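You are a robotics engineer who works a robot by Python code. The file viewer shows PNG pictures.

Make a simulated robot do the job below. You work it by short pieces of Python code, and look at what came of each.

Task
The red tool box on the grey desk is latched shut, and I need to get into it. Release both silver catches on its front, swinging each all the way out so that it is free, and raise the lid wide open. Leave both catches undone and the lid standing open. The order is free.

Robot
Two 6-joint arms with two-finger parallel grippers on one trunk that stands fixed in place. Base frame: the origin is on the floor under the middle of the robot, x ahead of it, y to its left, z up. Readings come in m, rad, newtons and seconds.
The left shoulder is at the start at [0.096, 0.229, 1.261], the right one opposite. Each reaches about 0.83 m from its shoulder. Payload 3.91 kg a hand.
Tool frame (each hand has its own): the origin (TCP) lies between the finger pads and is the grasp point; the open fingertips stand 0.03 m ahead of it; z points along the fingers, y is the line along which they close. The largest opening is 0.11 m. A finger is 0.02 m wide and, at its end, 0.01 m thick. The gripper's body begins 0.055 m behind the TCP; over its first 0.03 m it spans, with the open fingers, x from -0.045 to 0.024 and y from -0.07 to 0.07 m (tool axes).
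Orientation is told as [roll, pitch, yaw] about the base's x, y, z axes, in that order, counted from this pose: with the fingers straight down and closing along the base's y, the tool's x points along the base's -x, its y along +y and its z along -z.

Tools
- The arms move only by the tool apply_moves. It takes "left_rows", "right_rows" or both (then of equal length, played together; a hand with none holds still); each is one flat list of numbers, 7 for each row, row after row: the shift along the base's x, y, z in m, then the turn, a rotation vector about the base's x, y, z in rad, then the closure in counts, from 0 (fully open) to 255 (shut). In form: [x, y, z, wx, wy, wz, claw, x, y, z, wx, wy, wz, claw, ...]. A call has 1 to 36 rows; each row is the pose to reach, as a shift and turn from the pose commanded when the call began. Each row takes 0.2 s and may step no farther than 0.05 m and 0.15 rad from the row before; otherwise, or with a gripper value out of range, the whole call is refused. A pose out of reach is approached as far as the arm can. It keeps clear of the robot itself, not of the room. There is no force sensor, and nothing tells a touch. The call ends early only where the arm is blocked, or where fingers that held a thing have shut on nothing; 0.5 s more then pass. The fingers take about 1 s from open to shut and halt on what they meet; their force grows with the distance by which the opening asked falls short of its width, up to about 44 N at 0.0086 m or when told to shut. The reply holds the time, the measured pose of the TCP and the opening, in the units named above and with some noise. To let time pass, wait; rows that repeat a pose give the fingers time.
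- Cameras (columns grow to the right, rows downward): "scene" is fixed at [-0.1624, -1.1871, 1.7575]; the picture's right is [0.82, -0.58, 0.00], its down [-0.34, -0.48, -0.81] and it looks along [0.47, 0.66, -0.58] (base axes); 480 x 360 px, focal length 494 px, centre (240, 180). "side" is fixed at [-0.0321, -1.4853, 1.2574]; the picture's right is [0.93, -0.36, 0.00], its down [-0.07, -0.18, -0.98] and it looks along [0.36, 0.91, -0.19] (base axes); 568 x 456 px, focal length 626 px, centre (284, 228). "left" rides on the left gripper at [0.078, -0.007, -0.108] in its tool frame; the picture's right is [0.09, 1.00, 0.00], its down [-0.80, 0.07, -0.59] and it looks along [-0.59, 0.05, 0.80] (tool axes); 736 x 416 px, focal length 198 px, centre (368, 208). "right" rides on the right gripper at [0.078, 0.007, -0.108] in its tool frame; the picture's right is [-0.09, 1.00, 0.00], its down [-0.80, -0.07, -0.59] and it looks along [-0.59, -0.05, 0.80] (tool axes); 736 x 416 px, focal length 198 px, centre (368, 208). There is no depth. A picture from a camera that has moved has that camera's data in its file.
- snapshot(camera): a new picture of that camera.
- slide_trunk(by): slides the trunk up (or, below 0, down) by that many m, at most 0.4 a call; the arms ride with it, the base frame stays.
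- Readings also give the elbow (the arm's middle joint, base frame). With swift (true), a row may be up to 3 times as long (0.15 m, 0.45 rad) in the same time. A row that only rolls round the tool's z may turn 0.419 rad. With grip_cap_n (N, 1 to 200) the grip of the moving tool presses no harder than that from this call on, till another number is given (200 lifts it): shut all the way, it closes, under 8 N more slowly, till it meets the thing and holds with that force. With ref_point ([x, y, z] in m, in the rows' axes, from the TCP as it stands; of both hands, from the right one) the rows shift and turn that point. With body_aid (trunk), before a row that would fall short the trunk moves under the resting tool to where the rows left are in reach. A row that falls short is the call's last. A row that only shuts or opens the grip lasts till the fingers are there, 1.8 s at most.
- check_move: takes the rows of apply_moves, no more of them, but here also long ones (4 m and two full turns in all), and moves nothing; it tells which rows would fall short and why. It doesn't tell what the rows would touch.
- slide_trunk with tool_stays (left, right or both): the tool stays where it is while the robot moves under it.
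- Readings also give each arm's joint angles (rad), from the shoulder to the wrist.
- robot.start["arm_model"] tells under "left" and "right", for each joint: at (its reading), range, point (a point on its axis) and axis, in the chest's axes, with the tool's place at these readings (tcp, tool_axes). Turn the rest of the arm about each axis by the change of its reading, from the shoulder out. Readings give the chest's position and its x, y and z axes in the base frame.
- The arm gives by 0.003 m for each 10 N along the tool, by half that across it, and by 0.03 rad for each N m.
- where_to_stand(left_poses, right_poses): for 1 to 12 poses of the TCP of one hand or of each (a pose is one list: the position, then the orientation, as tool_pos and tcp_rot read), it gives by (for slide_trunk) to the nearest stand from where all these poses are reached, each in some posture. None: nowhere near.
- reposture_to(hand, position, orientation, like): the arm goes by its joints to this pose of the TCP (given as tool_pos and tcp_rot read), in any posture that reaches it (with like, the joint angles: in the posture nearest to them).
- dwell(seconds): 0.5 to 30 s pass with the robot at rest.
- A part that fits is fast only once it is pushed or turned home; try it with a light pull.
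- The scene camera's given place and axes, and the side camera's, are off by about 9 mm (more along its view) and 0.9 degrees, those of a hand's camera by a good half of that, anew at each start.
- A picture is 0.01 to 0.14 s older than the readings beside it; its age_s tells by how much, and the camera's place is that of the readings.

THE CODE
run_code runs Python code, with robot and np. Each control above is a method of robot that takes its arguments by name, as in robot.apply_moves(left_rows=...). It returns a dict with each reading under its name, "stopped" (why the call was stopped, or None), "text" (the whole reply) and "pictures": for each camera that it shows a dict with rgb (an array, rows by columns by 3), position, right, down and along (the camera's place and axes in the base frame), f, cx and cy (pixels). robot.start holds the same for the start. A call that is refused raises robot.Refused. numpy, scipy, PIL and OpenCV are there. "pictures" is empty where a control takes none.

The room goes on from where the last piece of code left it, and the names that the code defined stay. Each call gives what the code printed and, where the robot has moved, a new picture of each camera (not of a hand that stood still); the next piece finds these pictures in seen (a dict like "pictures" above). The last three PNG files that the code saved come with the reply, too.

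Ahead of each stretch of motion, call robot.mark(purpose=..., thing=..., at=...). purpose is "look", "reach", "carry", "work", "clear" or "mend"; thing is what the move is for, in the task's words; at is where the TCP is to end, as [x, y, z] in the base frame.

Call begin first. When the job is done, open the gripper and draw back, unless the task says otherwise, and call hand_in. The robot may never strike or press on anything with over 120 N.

Request:
begin()

```text
The code runs in /workdir/runs/start0.
time_s: 0.0
left_tool_pos: [0.5911, -0.1214, 1.2919]
left_tcp_rot: [0.001, 0.002, -0.001]
left_width: 0.1099
left_joint angles: [2.03, -0.206, 0.0, 0.185, 0.473, -2.016, 0.665]
left_elbow: [0.3691, 0.0417, 1.3746]
right_tool_pos: [0.2003, -0.308, 1.2669]
right_tcp_rot: [0.002, 0.001, -0.001]
right_width: 0.1101
right_joint angles: [0.857, 2.196, 0.0, 2.489, -0.529, 1.648, -2.239]
right_elbow: [0.0056, -0.5252, 1.4189]
trunk travel left (down, up): [-0.732, 0.208]
chest position: [0.0049, -0.0025, 1.237]
chest axes: [[1.0, -0.0002, -0.0031], [0.0002, 1.0, 0.0025], [0.0031, -0.0025, 1.0]]
at 0 s; pictures: scene, right, left, side
```

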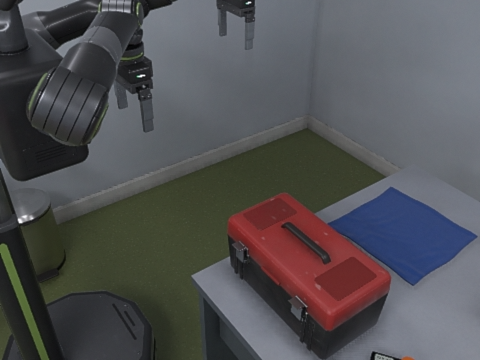

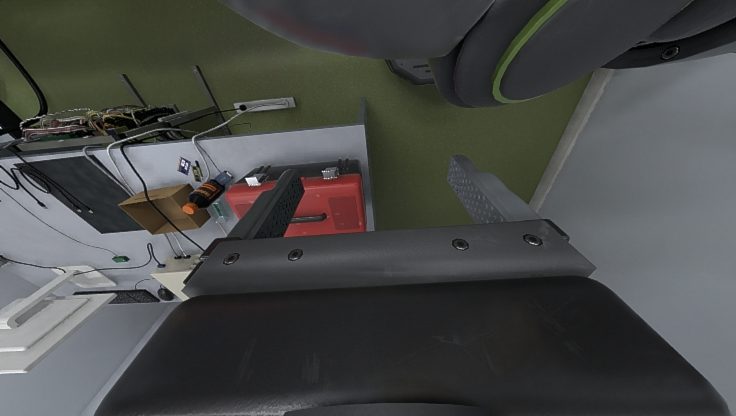

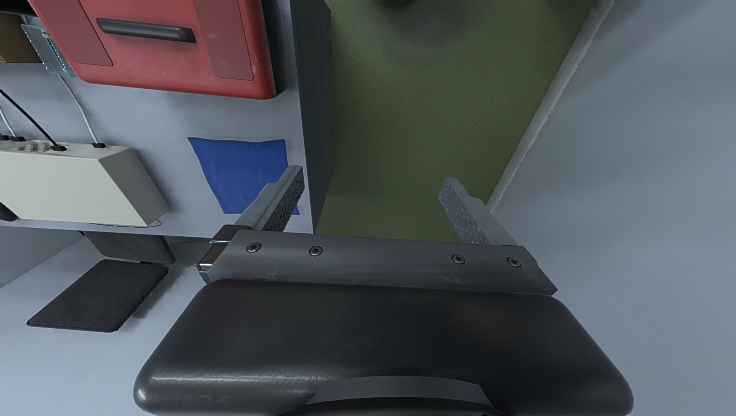

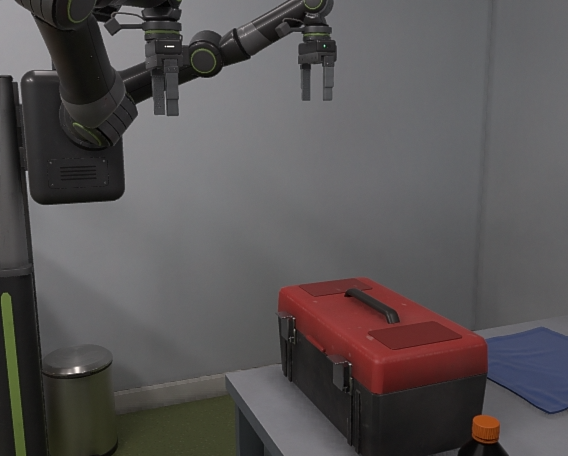

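```python
from PIL import Image
import json
P=robot.start["pictures"]
for k,v in P.items(): print(k,{a:b for a,b in v.items() if a!='rgb'})
print(robot.start["arm_model"])
print([k for k in robot.start])
def crop(pic,box,s,name):
    im=Image.fromarray(pic['rgb'].astype(np.uint8)).crop(box)
    im=im.resize((im.width*s,im.height*s),Image.LANCZOS); im.save(name)
crop(P['scene'],(210,180,410,360),5,'a.png')
crop(P['side'],(260,260,510,456),4,'b.png')
crop(P['right'],(210,140,390,250),6,'c.png')
```

```text
scene {'position': array([-0.1624, -1.1871,  1.7575]), 'right': array([ 0.8169, -0.5768,  0.    ]), 'down': array([-0.3367, -0.4768, -0.8119]), 'along': array([ 0.4683,  0.6633, -0.5837]), 'f': 494.5, 'cx': 240.0, 'cy': 180.0, 'age_s': 0.049}
right {'position': array([ 0.1221, -0.3011,  1.3741]), 'right': array([0.088 , 0.9961, 0.0015]), 'down': array([ 0.8006, -0.0717,  0.5948]), 'along': array([ 0.5926, -0.0511, -0.8038]), 'f': 197.5, 'cx': 368.0, 'cy': 208.0, 'age_s': 0.045}
left {'position': array([ 0.5131, -0.1287,  1.4003]), 'right': array([-0.0883,  0.9961,  0.0018]), 'down': array([0.8022, 0.0701, 0.5929]), 'along': array([ 0.5905,  0.0538, -0.8053]), 'f': 197.5, 'cx': 368.0, 'cy': 208.0, 'age_s': 0.032}
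side {'position': array([-0.0321, -1.4853,  1.2574]), 'right': array([ 0.9314, -0.364 ,  0.    ]), 'down': array([-0.0705, -0.1804, -0.9811]), 'along': array([ 0.3571,  0.9138, -0.1937]), 'f': 626.4, 'cx': 284.0, 'cy': 228.0, 'age_s': 0.029}
{'left': {'at': [2.02929, -0.20525, 0.0, 0.18518, 0.47281, -2.01586, 0.66427], 'range': [[-1.15192, 2.96706], [-0.40143, 2.56563], [0.0, 0.0], [0.03491, 2.51327], [-2.86234, 2.86234], [-2.00713, 2.00713], [-3.00197, 3.00197]], 'point': [[0.0761, 0.1681, 0.0], [0.0916, 0.232, 0.0241], [0.176, 0.177, 0.0535], [0.3642, 0.0444, 0.1395], [0.4417, -0.0048, 0.1639], [0.5815, -0.1143, 0.2498], [0.5817, -0.1144, 0.1948]], 'axis': [[0.0008, -0.9695, -0.2449], [-0.4453, -0.2196, 0.868], [0.0, 0.0, 0.0], [-0.393, -0.8231, -0.4099], [-0.7087, 0.5551, -0.4353], [-0.6166, -0.7872, 0.0], [-0.0043, 0.0033, 1.0]], 'slides': [False, False, False, False, False, False, False], 'tcp': [0.5823, -0.1149, 0.0598], 'tool_axes': [[-1.0, 0.0002, -0.0043], [0.0002, 1.0, -0.0034], [0.0043, -0.0033, -1.0]]}, 'right': {'at': [0.85678, 2.19562, 0.0, 2.48884, -0.52866, 1.64689, -2.23926], 'range': [[-1.15192, 2.96706], [-0.40143, 2.56563], [0.0, 0.0], [0.03491, 2.51327], [-2.86234, 2.86234], [-2.00713, 2.00713], [-3.00197, 3.00197]], 'point': [[0.0761, -0.1619, 0.0008], [0.0892, -0.2304, 0.0068], [0.06, -0.3187, 0.0555], [0.0049, -0.521, 0.1838], [0.0692, -0.4556, 0.2083], [0.1909, -0.3012, 0.2235], [0.1913, -0.3014, 0.1685]], 'axis': [[-0.0008, -0.9683, 0.2499], [-0.6526, -0.1888, -0.7338], [0.0, 0.0, 0.0], [-0.7048, 0.5067, 0.4965], [0.6173, 0.7829, 0.0772], [-0.7849, 0.6196, -0.0074], [0.0066, -0.0036, -1.0]], 'slides': [False, False, False, False, False, False, False], 'tcp': [0.1922, -0.3019, 0.0335], 'tool_axes': [[-1.0, -0.0002, -0.0066], [-0.0002, 1.0, -0.0036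], [0.0066, -0.0036, -1.0]]}}
['stopped', 'text', 'time_s', 'left_tool_pos', 'left_tcp_rot', 'left_width', 'left_joint angles', 'left_elbow', 'right_tool_pos', 'right_tcp_rot', 'right_width', 'right_joint angles', 'right_elbow', 'trunk travel left (down, up)', 'chest position', 'chest axes', 'pictures', 'arm_model']
at 0 s; pictures: a.png, b.png, c.png
```

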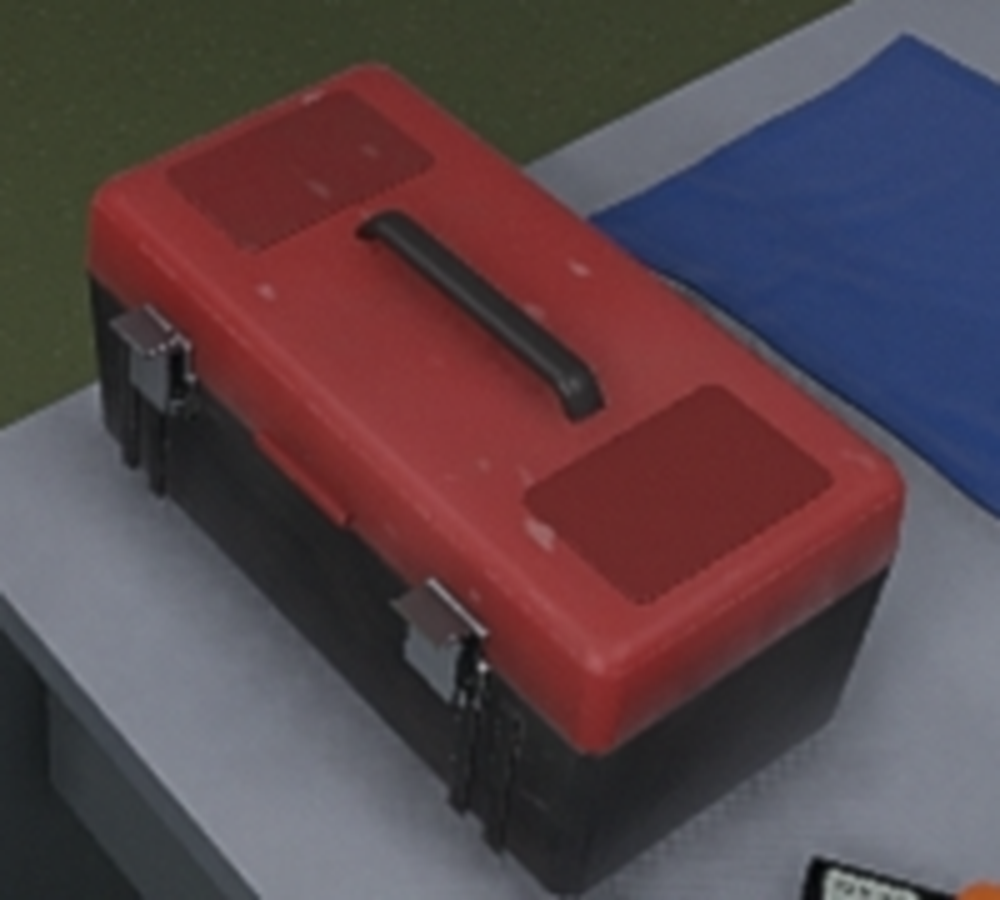

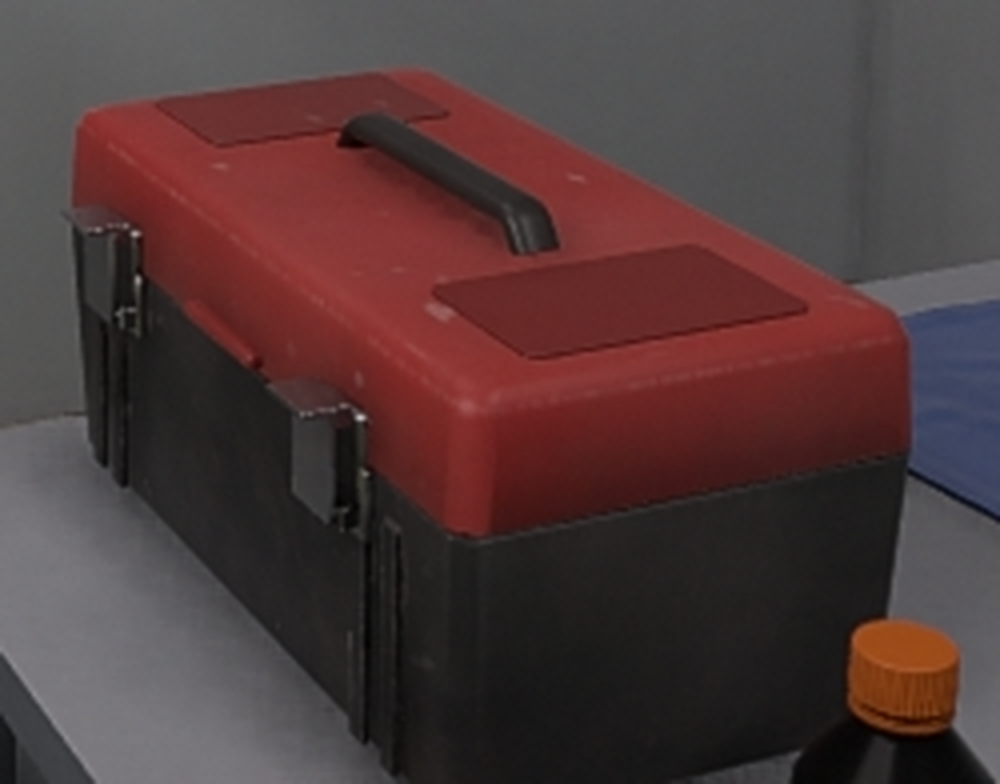

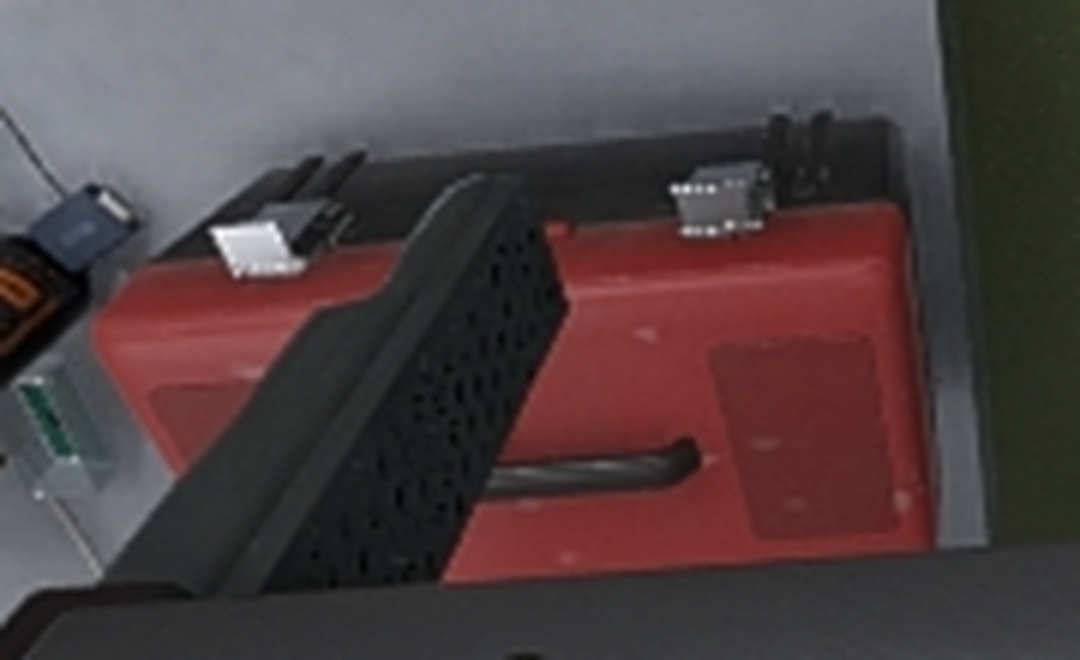

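```python
def avg(cam,n=8):
    L=[robot.snapshot(camera=cam)['pictures'][cam] for i in range(n)]
    p=dict(L[-1]); p['rgb']=np.mean([l['rgb'].astype(float) for l in L],axis=0)
    for k in ['position','right','down','along']: p[k]=np.mean([l[k] for l in L],axis=0)
    return p
A={c:avg(c,6) for c in ['scene','side','right','left']}
def crop(pic,box,s,name,g=1.0):
    a=np.clip(255*(pic['rgb']/255.)**g,0,255).astype(np.uint8)
    im=Image.fromarray(a).crop(box)
    im=im.resize((im.width*s,im.height*s),Image.BICUBIC); im.save(name); return im
crop(A['side'],(270,300,370,410),9,'a.png',0.6)
crop(A['scene'],(220,230,330,340),9,'b.png',0.6)
crop(A['left'],(0,0,340,170),3,'c.png',0.8)
```

```text
at 0 s; pictures: a.png, b.png, c.png
```

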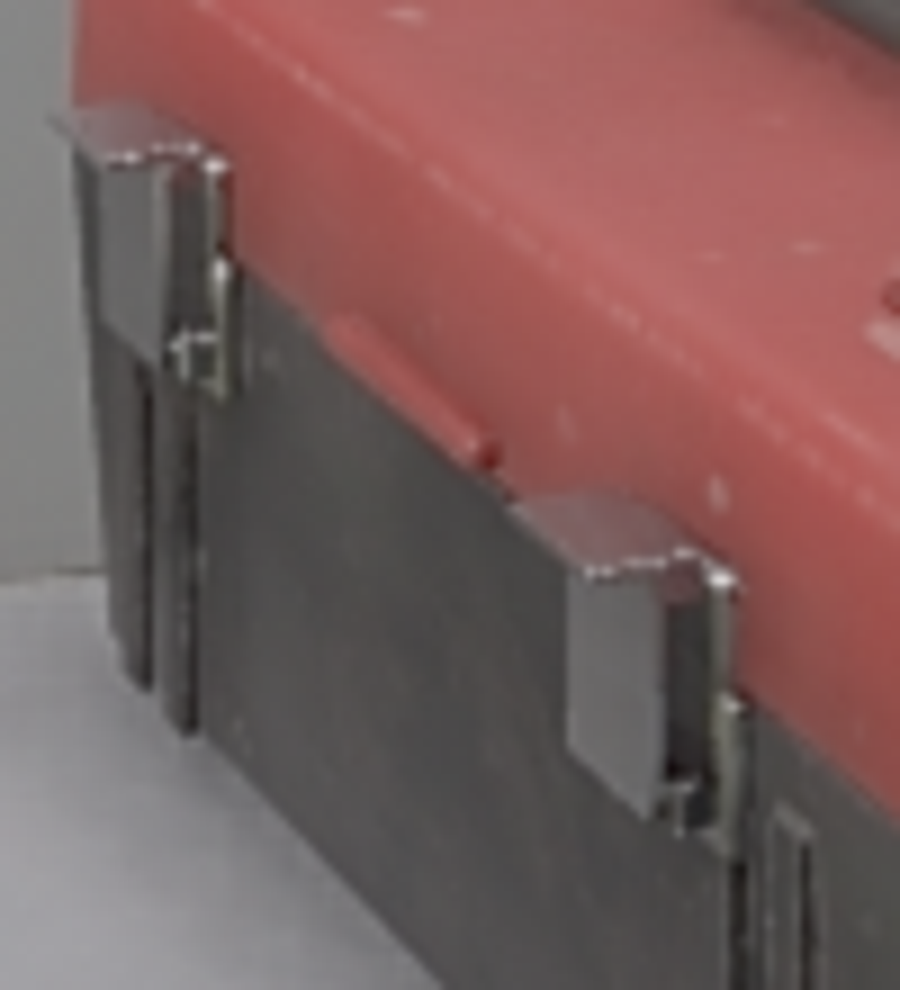

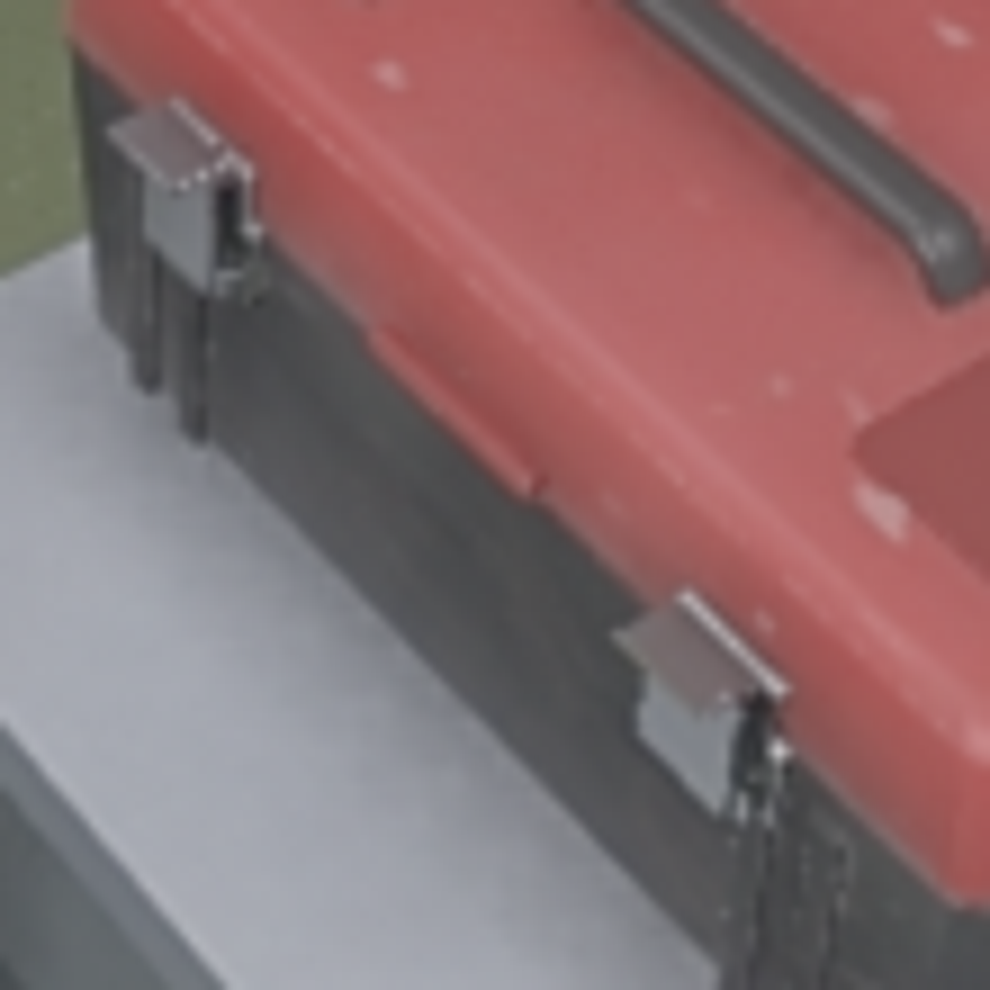

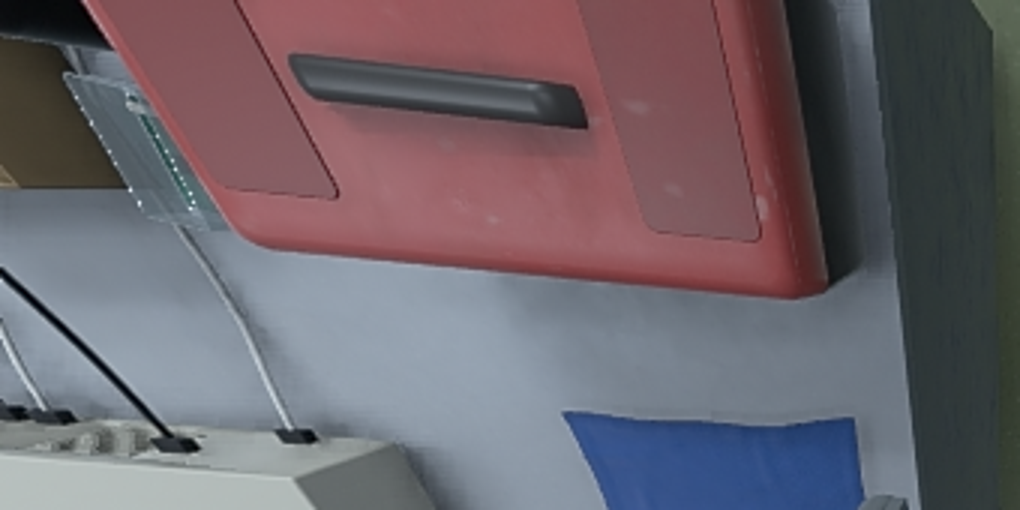

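```python
crop(A['side'],(270,265,500,456),5,'a.png',0.7)
crop(A['scene'],(180,180,410,360),5,'b.png',0.7)
crop(A['right'],(215,115,385,245),7,'c.png',0.7)
```

```text
at 0 s; pictures: a.png, b.png, c.png
```

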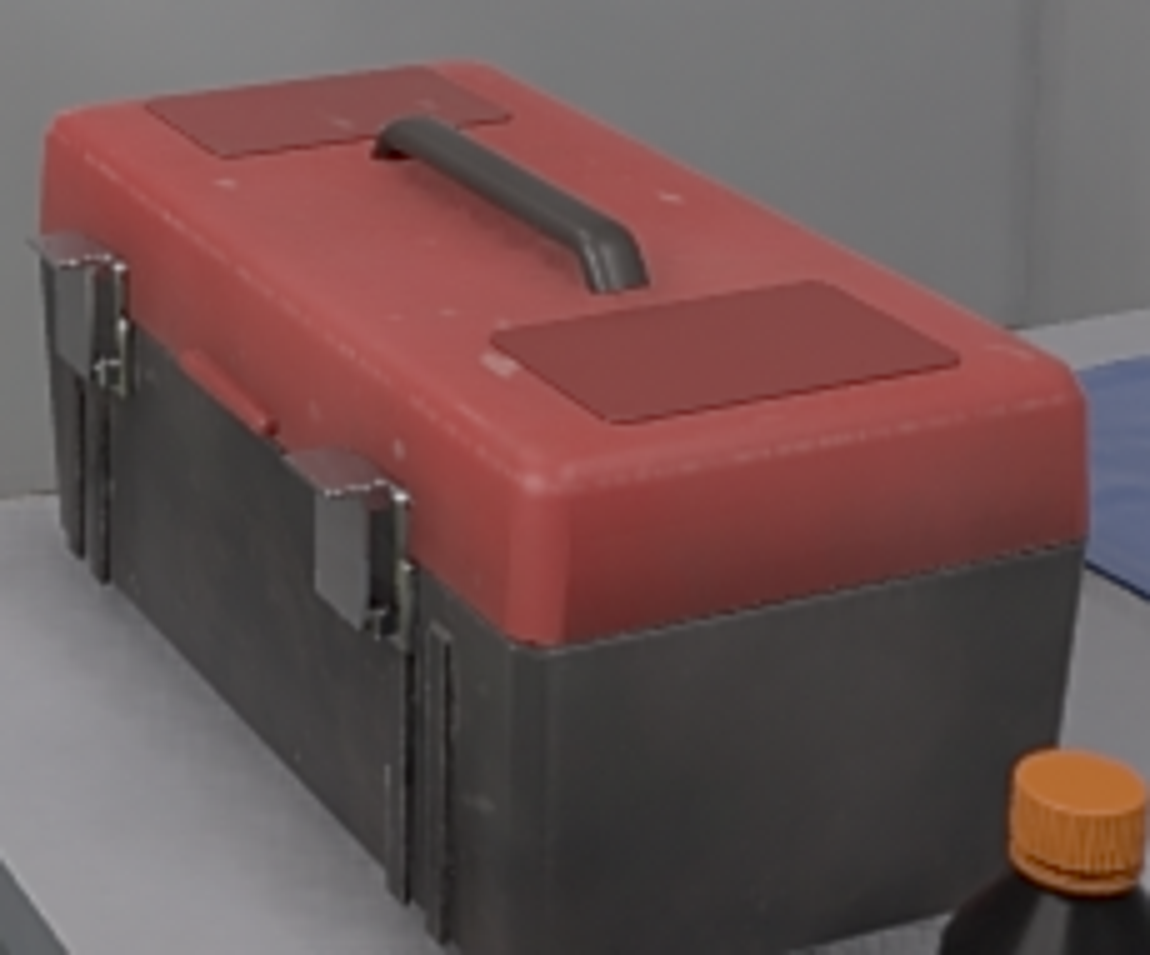

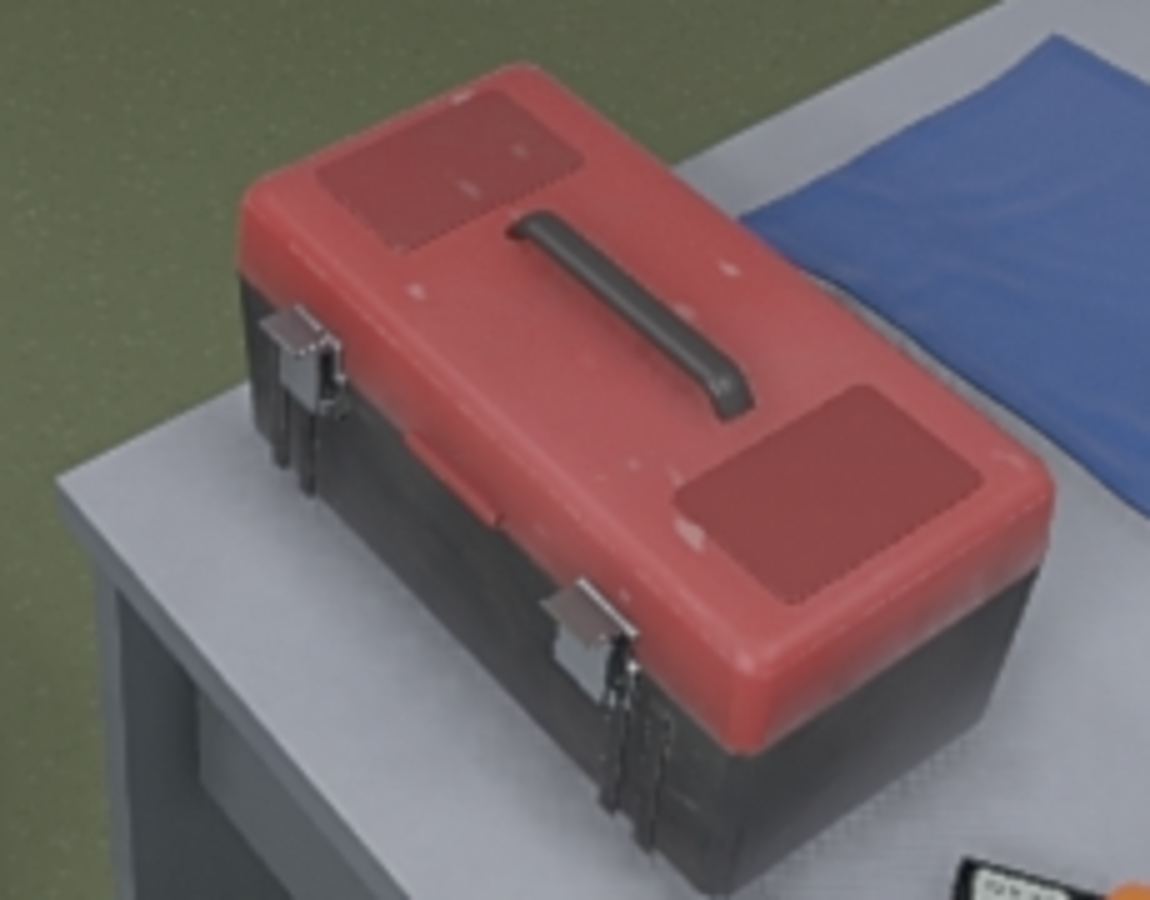

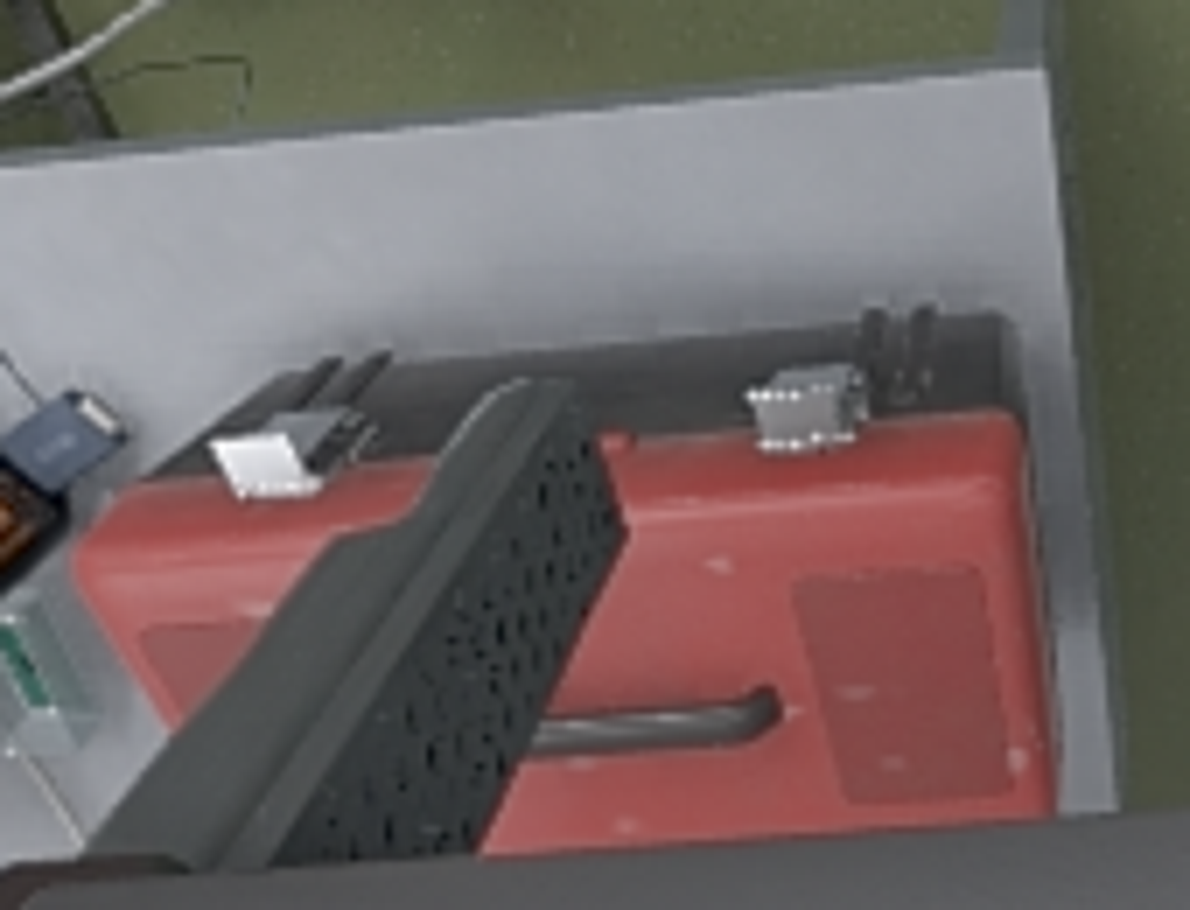

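```python
a=crop(A['side'],(140,50,200,125),8,'t.png',0.7); b=crop(A['side'],(288,36,348,111),8,'t.png',0.7)
im=Image.new('RGB',(960,600)); im.paste(a,(0,0)); im.paste(b,(480,0)); im.save('a.png')
a=crop(A['scene'],(105,65,165,140),8,'t.png',0.7); b=crop(A['scene'],(205,0,265,75),8,'t.png',0.7)
im=Image.new('RGB',(960,600)); im.paste(a,(0,0)); im.paste(b,(480,0)); im.save('b.png')
crop(A['left'],(170,120,330,230),6,'c.png',0.8)
import os; os.remove('t.png')
```

```text
at 0 s; pictures: a.png, b.png, c.png
```

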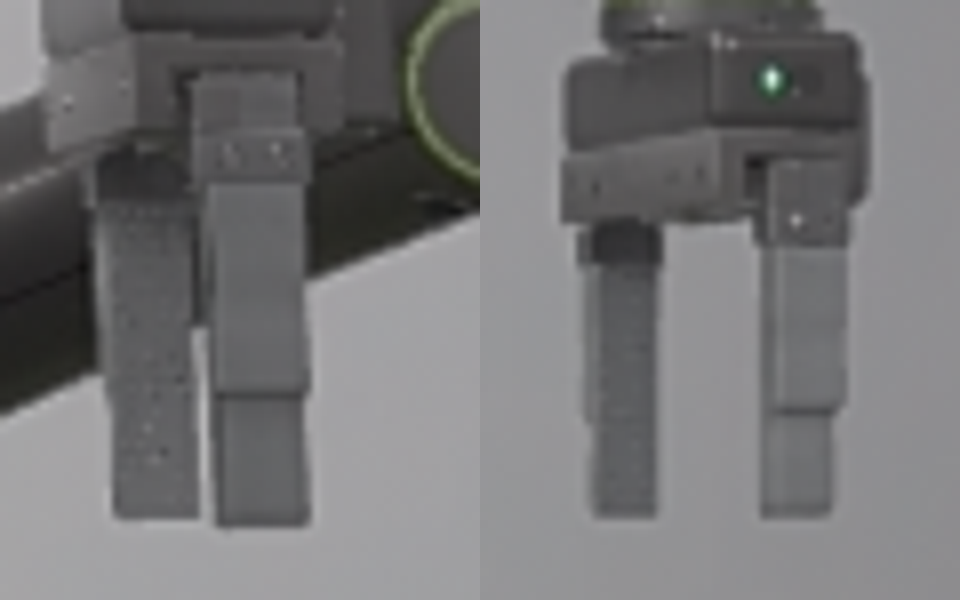

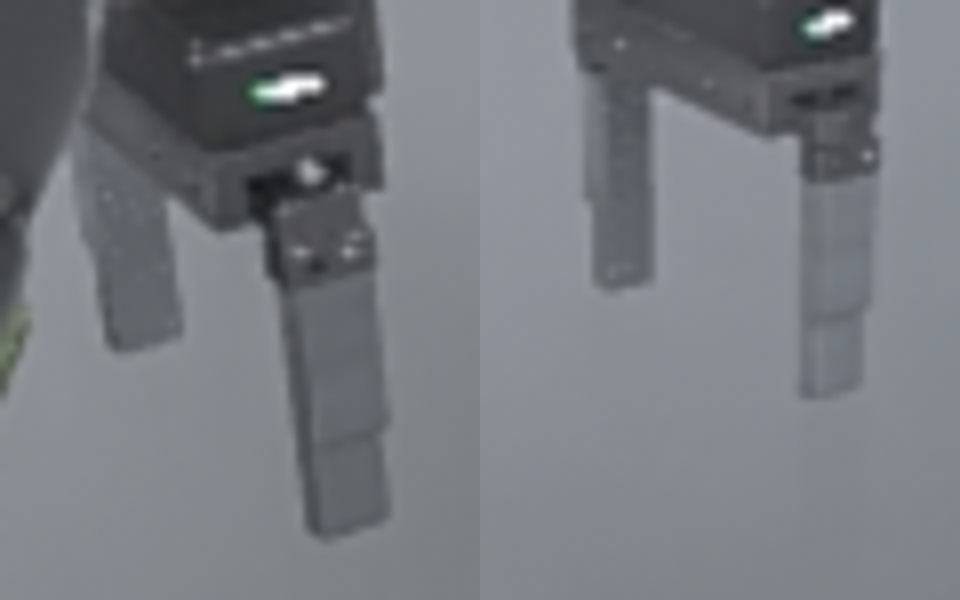

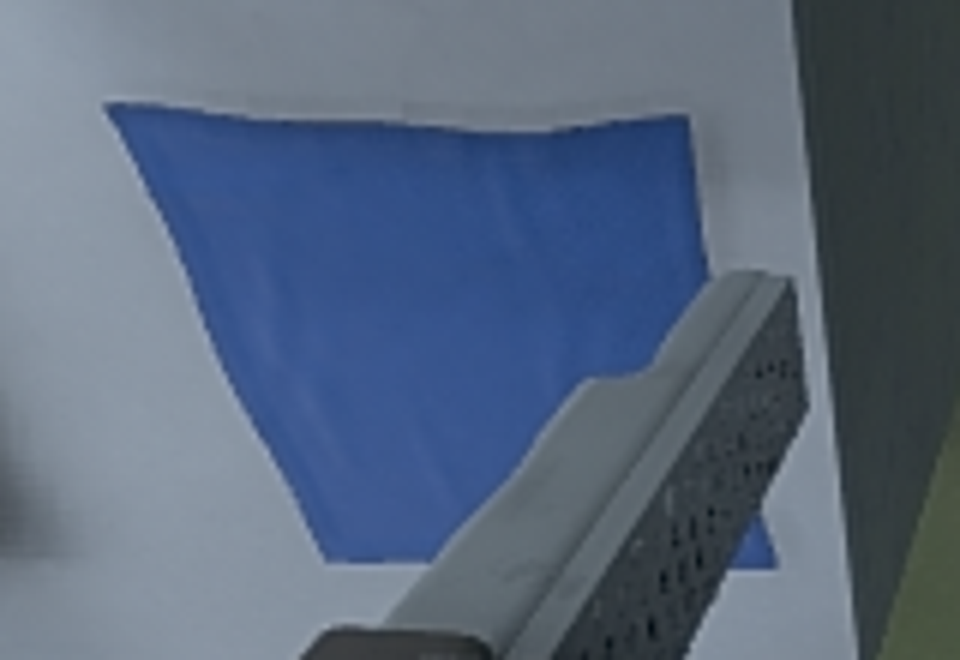

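```python
from scipy.optimize import least_squares
from scipy.spatial.transform import Rotation as Rot
def camR(p): return np.array([p['right'],p['down'],p['along']]).T
def proj(p,X,d=np.zeros(6)):
    R=camR(p); R2=R@Rot.from_rotvec(d[3:]).as_matrix(); c=np.array(p['position'])+R@d[:3]
    q=(np.array(X)-c)@R2
    return np.stack([p['cx']+p['f']*q[...,0]/q[...,2],p['cy']+p['f']*q[...,1]/q[...,2]],-1)
sd=lambda x,y:('side',270+x/5,265+y/5)
sc=lambda x,y:('scene',180+x/5,180+y/5)
rt=lambda x,y:('right',215+x/7,115+y/7)
lf=lambda x,y:('left',x/3,y/3)
sd9=lambda x,y:('side',270+x/9,300+y/9)
sc9=lambda x,y:('scene',220+x/9,230+y/9)
obs={
 'spot1':[sd(226,184),sc(416,291),rt(719,565)],
 'spot2':[sd(669,198),sc(729,268),rt(626,826),lf(491,218)],
 'spot3':[sd(342,123),sc(468,188),rt(853,692),lf(635,107)],
 'spot4':[sd(427,105),sc(519,150),rt(892,764),lf(673,190)],
 'spot5':[sc(460,97),rt(1017,760),lf(763,208)],
 'spot6':[sd(499,364),sc(690,533),rt(255,610)],
 'desk':[('side',225.5,373.5),sc(57,481),rt(1045,69)],
 'Ltab_l':[sd9(52,120),sc9(108,130),rt(829,391)],
 'Ltab_r':[sd9(108,160),sc9(175,187),rt(748,396)],
 'Rtab_l':[sd9(514,510),sc9(613,635),rt(283,433)],
 'Rtab_r':[sd9(587,573),sc9(697,708),rt(211,441)],
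 'Rhook_r':[sd9(692,553),sc9(765,682),rt(240,497)],
 'Lhook_r':[sd9(197,149),sc9(228,152),rt(762,448)],
 'Rbot_r':[sd9(650,818),sc9(718,812)],
 'Rbot_l':[sd9(570,750),sc9(640,732),rt(345,410)],
 'Lbot_r':[sd9(158,368),sc9(207,288),rt(783,370)],
 'Lbot_l':[sd9(103,322),sc9(147,228),rt(853,365)],
 'lip_r':[sd9(484,455),sc9(525,487)],
 'lip_l':[sd9(332,328),sc9(370,338),rt(630,436)],
 'cloth1':[sc(1055,34),('left',170+778/6,120+568/6),('side',543,327)],
 'cloth2':[('scene',477,237),('left',170+327/6,120+562/6)],
 'cloth3':[('scene',413,285),('left',170+104/6,120+103/6),('side',551,413.5)],
 'padR_br':[sd(968,360),sc(988,480),lf(222,189)],
 'padR_bl':[sd(815,277),sc(862,379),lf(343,200)],
 'padR_fr':[sd(615,426),sc(792,609),rt(133,627)],
 'padL_fl':[sd(140,102),sc(311,175),rt(980,565)],
 'padL_fr':[sd(222,159),sc(400,254),rt(792,575)],
 'padL_br':[sd(517,119),sc(589,160),rt(848,805),lf(650,233)],
 'padL_bl':[sd(420,65),sc(497,84),rt(1015,795),lf(762,242)],
 'rib1':[sd(103,583),sc(308,495),rt(875,308)],
 'rib2':[sd(402,903),sc(610,810),rt(385,352)],
 'seamFR':[sd(540,648),sc(745,755)],
 'seamBR':[sd(1086,540),sc(1042,565)],
 'Rpin':[sd9(680,805),sc9(742,800)],
 'Lpin':[sd9(185,357),sc9(225,283)],
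}
tl=np.array(robot.start['left_tool_pos']); tr=np.array(robot.start['right_tool_pos'])
known=[(tr+[0,.06,-.03],('side',140+156/8,50+519/8)),(tr+[0,-.06,-.03],('side',140+263/8,50+527/8)),
(tl+[0,.06,-.03],('side',288+145/8,36+518/8)),(tl+[0,-.06,-.03],('side',288+317/8,36+519/8)),
(tr+[0,.055,-.03],('scene',105+149/8,65+346/8)),(tr+[0,-.065,-.03],('scene',105+355/8,65+532/8)),
(tl+[0,.055,-.03],('scene',205+148/8,288/8)),(tl+[0,-.065,-.03],('scene',205+357/8,395/8)),
(tl+[-.01,-.055,-.03],('left',170+794/6,120+277/6)),(tl+[.01,-.055,-.03],('left',170+810/6,120+405/6)),
(tr+[-.01,-.055,-.03],rt(573,381)),(tr+[.01,-.055,-.03],rt(628,530)),
]
for X,o in known: print(o[0],(proj(A[o[0]],X)-o[1:]).round(1))
cams=['scene','side','right','left']
def bundle(obs,known,views,camof=lambda v:v):
    names=list(obs)
    def res(z):
        D={c:z[6*i:6*i+6] for i,c in enumerate(cams)}; X=z[24:].reshape(-1,3); r=[]
        for n,x in zip(names,X):
            for o in obs[n]: r+=list((proj(views[o[0]],x,D[camof(o[0])])-o[1:])/0.5)
        for x,o in known: r+=list((proj(views[o[0]],x,D[camof(o[0])])-o[1:])/(0.6 if o[0] in('scene','side') else 1.5))
        for c in cams:
            s=1 if c in('scene','side') else .6
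            r+=list(D[c][:3]/(np.array([.006,.006,.012])*s))+list(D[c][3:]/(.01*s))
        return np.array(r)
    z0=np.r_[np.zeros(24),np.tile([.45,-.5,.9],len(names))]
    s=least_squares(res,z0,loss='soft_l1',x_scale=0.01)
    D={c:s.x[6*i:6*i+6] for i,c in enumerate(cams)}; X=dict(zip(names,s.x[24:].reshape(-1,3)))
    for c in cams: print(c,D[c].round(4))
    for n in names: print(n,X[n].round(4),[np.linalg.norm(proj(views[o[0]],X[n],D[camof(o[0])])-o[1:]).round(1) for o in obs[n]])
    print([np.linalg.norm(proj(views[o[0]],x,D[camof(o[0])])-o[1:]).round(1) for x,o in known])
    return D,X
np.set_printoptions(suppress=True,legacy='1.25')
D,X=bundle(obs,known,A)
```

```text
side [4.2 0.2]
side [3.6 0.3]
side [3.4 1.7]
side [3.3 1.4]
scene [6.7 6.2]
scene [6.1 5.8]
scene [5.5 6.3]
scene [4.9 6.2]
left [-5.6  1. ]
left [-5.2  2.3]
right [-0.6  9.6]
right [-1.2  9.5]
scene [ 0.0011  0.0009  0.0046 -0.0102  0.0101 -0.0024]
side [ 0.0021 -0.0012  0.0024 -0.0025  0.0024  0.0087]
right [-0.0029  0.0049  0.0084 -0.0094 -0.0038  0.0008]
left [-0.0035  0.0019 -0.002   0.0025 -0.0002  0.0017]
spot1 [ 0.428  -0.4767  0.8983] [0.1, 0.0, 0.2]
spot2 [ 0.5669 -0.5566  0.8997] [0.3, 0.3, 0.4, 0.2]
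spot3 [ 0.4969 -0.4332  0.9013] [0.1, 0.2, 0.2, 0.1]
spot4 [ 0.5392 -0.4238  0.9011] [0.1, 0.1, 0.2, 0.0]
spot5 [ 0.5444 -0.3668  0.8984] [0.1, 0.3, 0.1]
spot6 [ 0.4313 -0.6747  0.8988] [0.2, 0.0, 0.4]
desk [ 0.2936 -0.3327  0.7195] [0.3, 0.9, 0.2]
Ltab_l [ 0.3698 -0.4238  0.8671] [0.1, 0.3, 0.3]
Ltab_r [ 0.3697 -0.4561  0.8689] [0.2, 0.5, 0.3]
Rtab_l [ 0.3695 -0.6489  0.8676] [0.5, 0.7, 0.3]
Rtab_r [ 0.3695 -0.6791  0.8683] [0.3, 0.6, 0.2]
Rhook_r [ 0.3907 -0.6788  0.8676] [0.6, 0.9, 1.7]
Lhook_r [ 0.3904 -0.4545  0.8689] [0.7, 0.9, 0.8]
Rbot_r [ 0.382  -0.6787  0.8207] [0.1, 0.2]
Rbot_l [ 0.3817 -0.6484  0.8206] [0.2, 0.3, 0.3]
Lbot_r [ 0.3819 -0.4534  0.8206] [0.1, 0.4, 0.2]
Lbot_l [ 0.3819 -0.4228  0.8199] [0.3, 0.5, 0.0]
lip_r [ 0.3945 -0.5841  0.8488] [0.3, 0.5]
lip_l [ 0.3928 -0.5169  0.8497] [0.4, 0.4, 0.4]
cloth1 [ 1.0709 -0.3818  0.7241] [0.3, 0.2, 0.3]
cloth2 [ 1.0886 -0.7042  0.7232] [0.3, 0.8]
cloth3 [ 0.7672 -0.7186  0.725 ] [0.6, 0.4, 0.3]
padR_br [ 0.5653 -0.7306  0.8997] [0.2, 0.3, 0.1]
padR_bl [ 0.5643 -0.6513  0.9008] [0.4, 0.4, 0.1]
padR_fr [ 0.438  -0.732   0.8986] [0.2, 0.3, 0.4]
padL_fl [ 0.4379 -0.3713  0.899 ] [0.3, 0.7, 0.3]
padL_fr [ 0.4384 -0.4492  0.8979] [0.3, 0.2, 0.6]
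padL_br [ 0.5658 -0.4494  0.899 ] [0.3, 0.3, 0.2, 0.1]
padL_bl [ 0.5645 -0.371   0.9008] [0.3, 0.7, 0.1, 0.0]
rib1 [ 0.3976 -0.4275  0.7244] [0.2, 0.3, 0.4]
rib2 [ 0.3984 -0.6777  0.7238] [0.1, 0.4, 0.3]
seamFR [ 0.4033 -0.75    0.8428] [0.3, 0.5]
seamBR [ 0.5936 -0.7544  0.8449] [0.3, 0.7]
Rpin [ 0.387  -0.6807  0.8232] [0.1, 0.2]
Lpin [ 0.3863 -0.4574  0.8238] [0.1, 0.1]
[0.2, 0.5, 0.2, 0.3, 0.5, 0.2, 0.3, 0.2, 0.3, 0.9, 0.5, 1.1]
at 0 s; pictures: none, as the robot has not moved
```

```python
R0=np.diag([-1.,1,-1])
def Rof(rpy): return Rot.from_euler('xyz',rpy).as_matrix()@R0
def rpyof(R): return Rot.from_matrix(R@R0.T).as_euler('xyz')
Ry=lambda d:Rot.from_rotvec([0,np.radians(d),0]).as_matrix()
Rz=lambda d:Rot.from_rotvec([0,0,np.radians(d)]).as_matrix()
Rx=lambda d:Rot.from_rotvec([np.radians(d),0,0]).as_matrix()
M=robot.start['arm_model']['right']; CP=np.array(robot.start['chest position']); CA=np.array(robot.start['chest axes']).T
def fk(q,dz=0):
    R=np.eye(3); t=np.zeros(3); pts=[]
    for i in range(7):
        p=np.array(M['point'][i]); a=np.array(M['axis'][i])
        pts.append(CP+[0,0,dz]+CA@(R@p+t))
        Ri=Rot.from_rotvec(a*(q[i]-M['at'][i])).as_matrix()
        t=R@(p-Ri@p)+t; R=R@Ri
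    return CP+[0,0,dz]+CA@(R@np.array(M['tcp'])+t), CA@R@np.array(M['tool_axes']).T, np.array(pts)
idx=[0,1,3,4,5,6]; lo=np.array(M['range'])[idx,0]; hi=np.array(M['range'])[idx,1]
def ik(p,R,q0,dz=0):
    def f(z):
        q=np.zeros(7); q[idx]=z; pp,RR,_=fk(q,dz)
        return np.r_[pp-p,0.2*Rot.from_matrix(RR@R.T).as_rotvec()]
    s=least_squares(f,np.clip(np.array(q0)[idx],lo+1e-4,hi-1e-4),bounds=(lo,hi),max_nfev=60)
    q=np.zeros(7); q[idx]=s.x; return q,np.linalg.norm(s.fun)
def trace(way,q,dz=0,n=4):
    p,R,_=fk(q,dz)
    for name,p1,R1 in way:
        w=Rot.from_matrix(R1@R.T).as_rotvec(); em=0
        for s in np.linspace(0,1,n+1)[1:]:
            q,e=ik(p+(np.array(p1)-p)*s,Rot.from_rotvec(w*s).as_matrix()@R,q,dz); em=max(em,e)
        p,R=np.array(p1),R1
        print(name,p.round(3),q[idx].round(2),'err',round(e,4),round(em,4),'elbow',fk(q,dz)[2][3].round(2))
    return q
q0=np.array(robot.start['right_joint angles'])
def catchway(y):
    pin=np.array([.3865,y,.8235]); g=np.array([.376,y,.882])
    return [('pre',g+[0,0,.05],R0)]+[('c%d'%a,pin+Ry(-a)@(g-pin),Ry(-a)@R0) for a in (0,45,85)]
H=np.array([.602,-.54,.845])
def lidway(sg):
    out=[]
    for a,h in ((0,0),(30,25),(60,50),(90,65),(110,70)):
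        out.append(('l%d'%a,H+Ry(a)@np.array([-.21,0,.035]),Ry(h-90)@Rz(sg*90)@R0))
    return out
for dz in (0,-0.1):
    print('dz',dz)
    q=trace(catchway(-.439)+catchway(-.664),q0,dz)
    for sg in (1,-1): print(sg); trace(lidway(sg),q,dz)
```

```text
dz 0
pre [ 0.376 -0.439  0.932] [ 0.03  1.03  2.02 -2.05  1.83 -2.74] err 0.0 0.018 elbow [ 0.11 -0.53  1.06]
c0 [ 0.376 -0.439  0.882] [-0.01  0.9   1.95 -2.21  1.8  -2.84] err 0.0 0.0 elbow [ 0.1  -0.51  1.02]
c45 [ 0.338 -0.439  0.857] [-0.61  0.95  2.13 -2.72  0.61 -2.6 ] err 0.0 0.0 elbow [-0.07 -0.51  1.07]
c85 [ 0.327 -0.439  0.818] [-0.61  0.55  1.68 -2.83 -0.43 -2.92] err 0.0 0.0104 elbow [-0.11 -0.4   0.99]
pre [ 0.376 -0.664  0.932] [-0.19  1.41  1.57 -1.86  1.32 -3.  ] err 0.0511 0.0511 elbow [ 0.07 -0.58  1.18]
c0 [ 0.376 -0.664  0.882] [-0.16  1.27  1.53 -2.01  1.32 -3.  ] err 0.058 0.058 elbow [ 0.07 -0.57  1.13]
c45 [ 0.338 -0.664  0.857] [-0.67  1.31  1.6  -2.03  0.13 -3.  ] err 0.0337 0.0473 elbow [-0.02 -0.57  1.18]
c85 [ 0.327 -0.664  0.818] [-0.41  0.87  1.   -2.86 -0.84 -2.48] err 0.0115 0.0259 elbow [-0.02 -0.5   1.03]
1
l0 [ 0.392 -0.54   0.88 ] [-0.65  1.48  1.82 -2.86  0.05 -3.  ] err 0.1815 0.1815 elbow [ 0.02 -0.58  1.22]
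l30 [ 0.438 -0.54   0.98 ] [-0.66  1.83  1.93 -2.86  0.22 -3.  ] err 0.0768 0.1562 elbow [ 0.09 -0.57  1.32]
l60 [ 0.527 -0.54   1.044] [-0.85  2.38  1.67 -2.56 -0.12 -3.  ] err 0.0128 0.0523 elbow [ 0.22 -0.49  1.42]
l90 [ 0.637 -0.54   1.055] [-1.01  2.57  1.35 -2.59 -0.43 -2.79] err 0.0701 0.0701 elbow [ 0.28 -0.45  1.41]
l110 [ 0.707 -0.54   1.03 ] [-1.07  2.57  1.28 -2.4  -0.49 -2.95] err 0.1415 0.1415 elbow [ 0.28 -0.46  1.4 ]
-1
l0 [ 0.392 -0.54   0.88 ] [-0.48  0.83  1.54 -2.59 -0.5  -1.29] err 0.0 0.0 elbow [-0.04 -0.49  1.03]
l30 [ 0.438 -0.54   0.98 ] [-0.59  1.44  1.91 -0.55 -0.21 -2.77] err 0.0 0.0 elbow [ 0.02 -0.58  1.21]
l60 [ 0.527 -0.54   1.044] [-0.9   2.4   1.68 -1.8  -0.14 -0.62] err 0.0 0.0196 elbow [ 0.23 -0.49  1.42]
l90 [ 0.637 -0.54   1.055] [-1.01  2.57  1.35 -2.59 -0.43  0.36] err 0.0701 0.0701 elbow [ 0.28 -0.45  1.41]
l110 [ 0.707 -0.54   1.03 ] [-1.07  2.57  1.28 -2.4  -0.49  0.19] err 0.1415 0.1415 elbow [ 0.28 -0.46  1.4 ]
dz -0.1
pre [ 0.376 -0.439  0.932] [ 0.14  1.32  2.1  -1.72  1.81 -2.58] err 0.0 0.0149 elbow [ 0.13 -0.57  1.06]
c0 [ 0.376 -0.439  0.882] [ 0.08  1.18  2.07 -1.88  1.83 -2.64] err 0.0 0.0 elbow [ 0.12 -0.56  1.  ]
c45 [ 0.338 -0.439  0.857] [-0.69  1.49  2.35 -2.86  0.68 -1.93] err 0.0185 0.0185 elbow [ 0.01 -0.58  1.12]
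c85 [ 0.327 -0.439  0.818] [-0.73  0.8   1.91 -2.52 -0.42 -3.  ] err 0.0283 0.0567 elbow [-0.11 -0.47  0.96]
pre [ 0.376 -0.664  0.932] [-0.22  1.69  1.58 -1.59  1.34 -3.  ] err 0.0473 0.0473 elbow [ 0.09 -0.58  1.18]
c0 [ 0.376 -0.664  0.882] [-0.22  1.56  1.59 -1.71  1.31 -3.  ] err 0.0472 0.0472 elbow [ 0.08 -0.58  1.13]
c45 [ 0.338 -0.664  0.857] [-1.15  1.87  1.51 -2.09 -0.48 -2.42] err 0.0159 0.0418 elbow [ 0.09 -0.57  1.22]
c85 [ 0.327 -0.664  0.818] [-0.64  1.13  1.31 -2.53 -0.75 -2.58] err 0.0 0.0 elbow [-0.05 -0.54  1.02]
1
l0 [ 0.392 -0.54   0.88 ] [-0.58  1.64  1.91 -2.86  0.2  -3.  ] err 0.1581 0.1581 elbow [ 0.05 -0.58  1.16]
l30 [ 0.438 -0.54   0.98 ] [-0.52  1.89  2.   -2.86  0.39 -3.  ] err 0.0729 0.134 elbow [ 0.1  -0.57  1.24]
l60 [ 0.527 -0.54   1.044] [-0.68  2.32  1.62 -2.86 -0.19 -2.73] err 0.0405 0.0518 elbow [ 0.19 -0.5   1.33]
l90 [ 0.637 -0.54   1.055] [-0.87  2.57  1.24 -2.86 -0.6  -2.48] err 0.0539 0.0539 elbow [ 0.26 -0.45  1.34]
l110 [ 0.707 -0.54   1.03 ] [-0.92  2.57  1.22 -2.74 -0.56 -2.6 ] err 0.1198 0.1198 elbow [ 0.27 -0.45  1.33]
-1
l0 [ 0.392 -0.54   0.88 ] [-0.66  1.16  1.84 -1.88 -0.53 -1.74] err 0.0 0.0 elbow [-0.04 -0.55  1.03]
l30 [ 0.438 -0.54   0.98 ] [-0.78  1.87  1.98 -0.89 -0.57 -2.07] err 0.0468 0.0468 elbow [ 0.09 -0.57  1.23]
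l60 [ 0.527 -0.54   1.044] [-0.45  2.19  1.7  -0.98  0.36 -1.57] err 0.0 0.0467 elbow [ 0.15 -0.52  1.32]
l90 [ 0.637 -0.54   1.055] [-0.83  2.57  1.27  0.14  0.58 -2.36] err 0.0521 0.0521 elbow [ 0.26 -0.45  1.35]
l110 [ 0.707 -0.54   1.03 ] [-0.92  2.57  1.22  0.4   0.56 -2.6 ] err 0.1198 0.1198 elbow [ 0.27 -0.45  1.33]
at 0 s; pictures: none, as the robot has not moved
```

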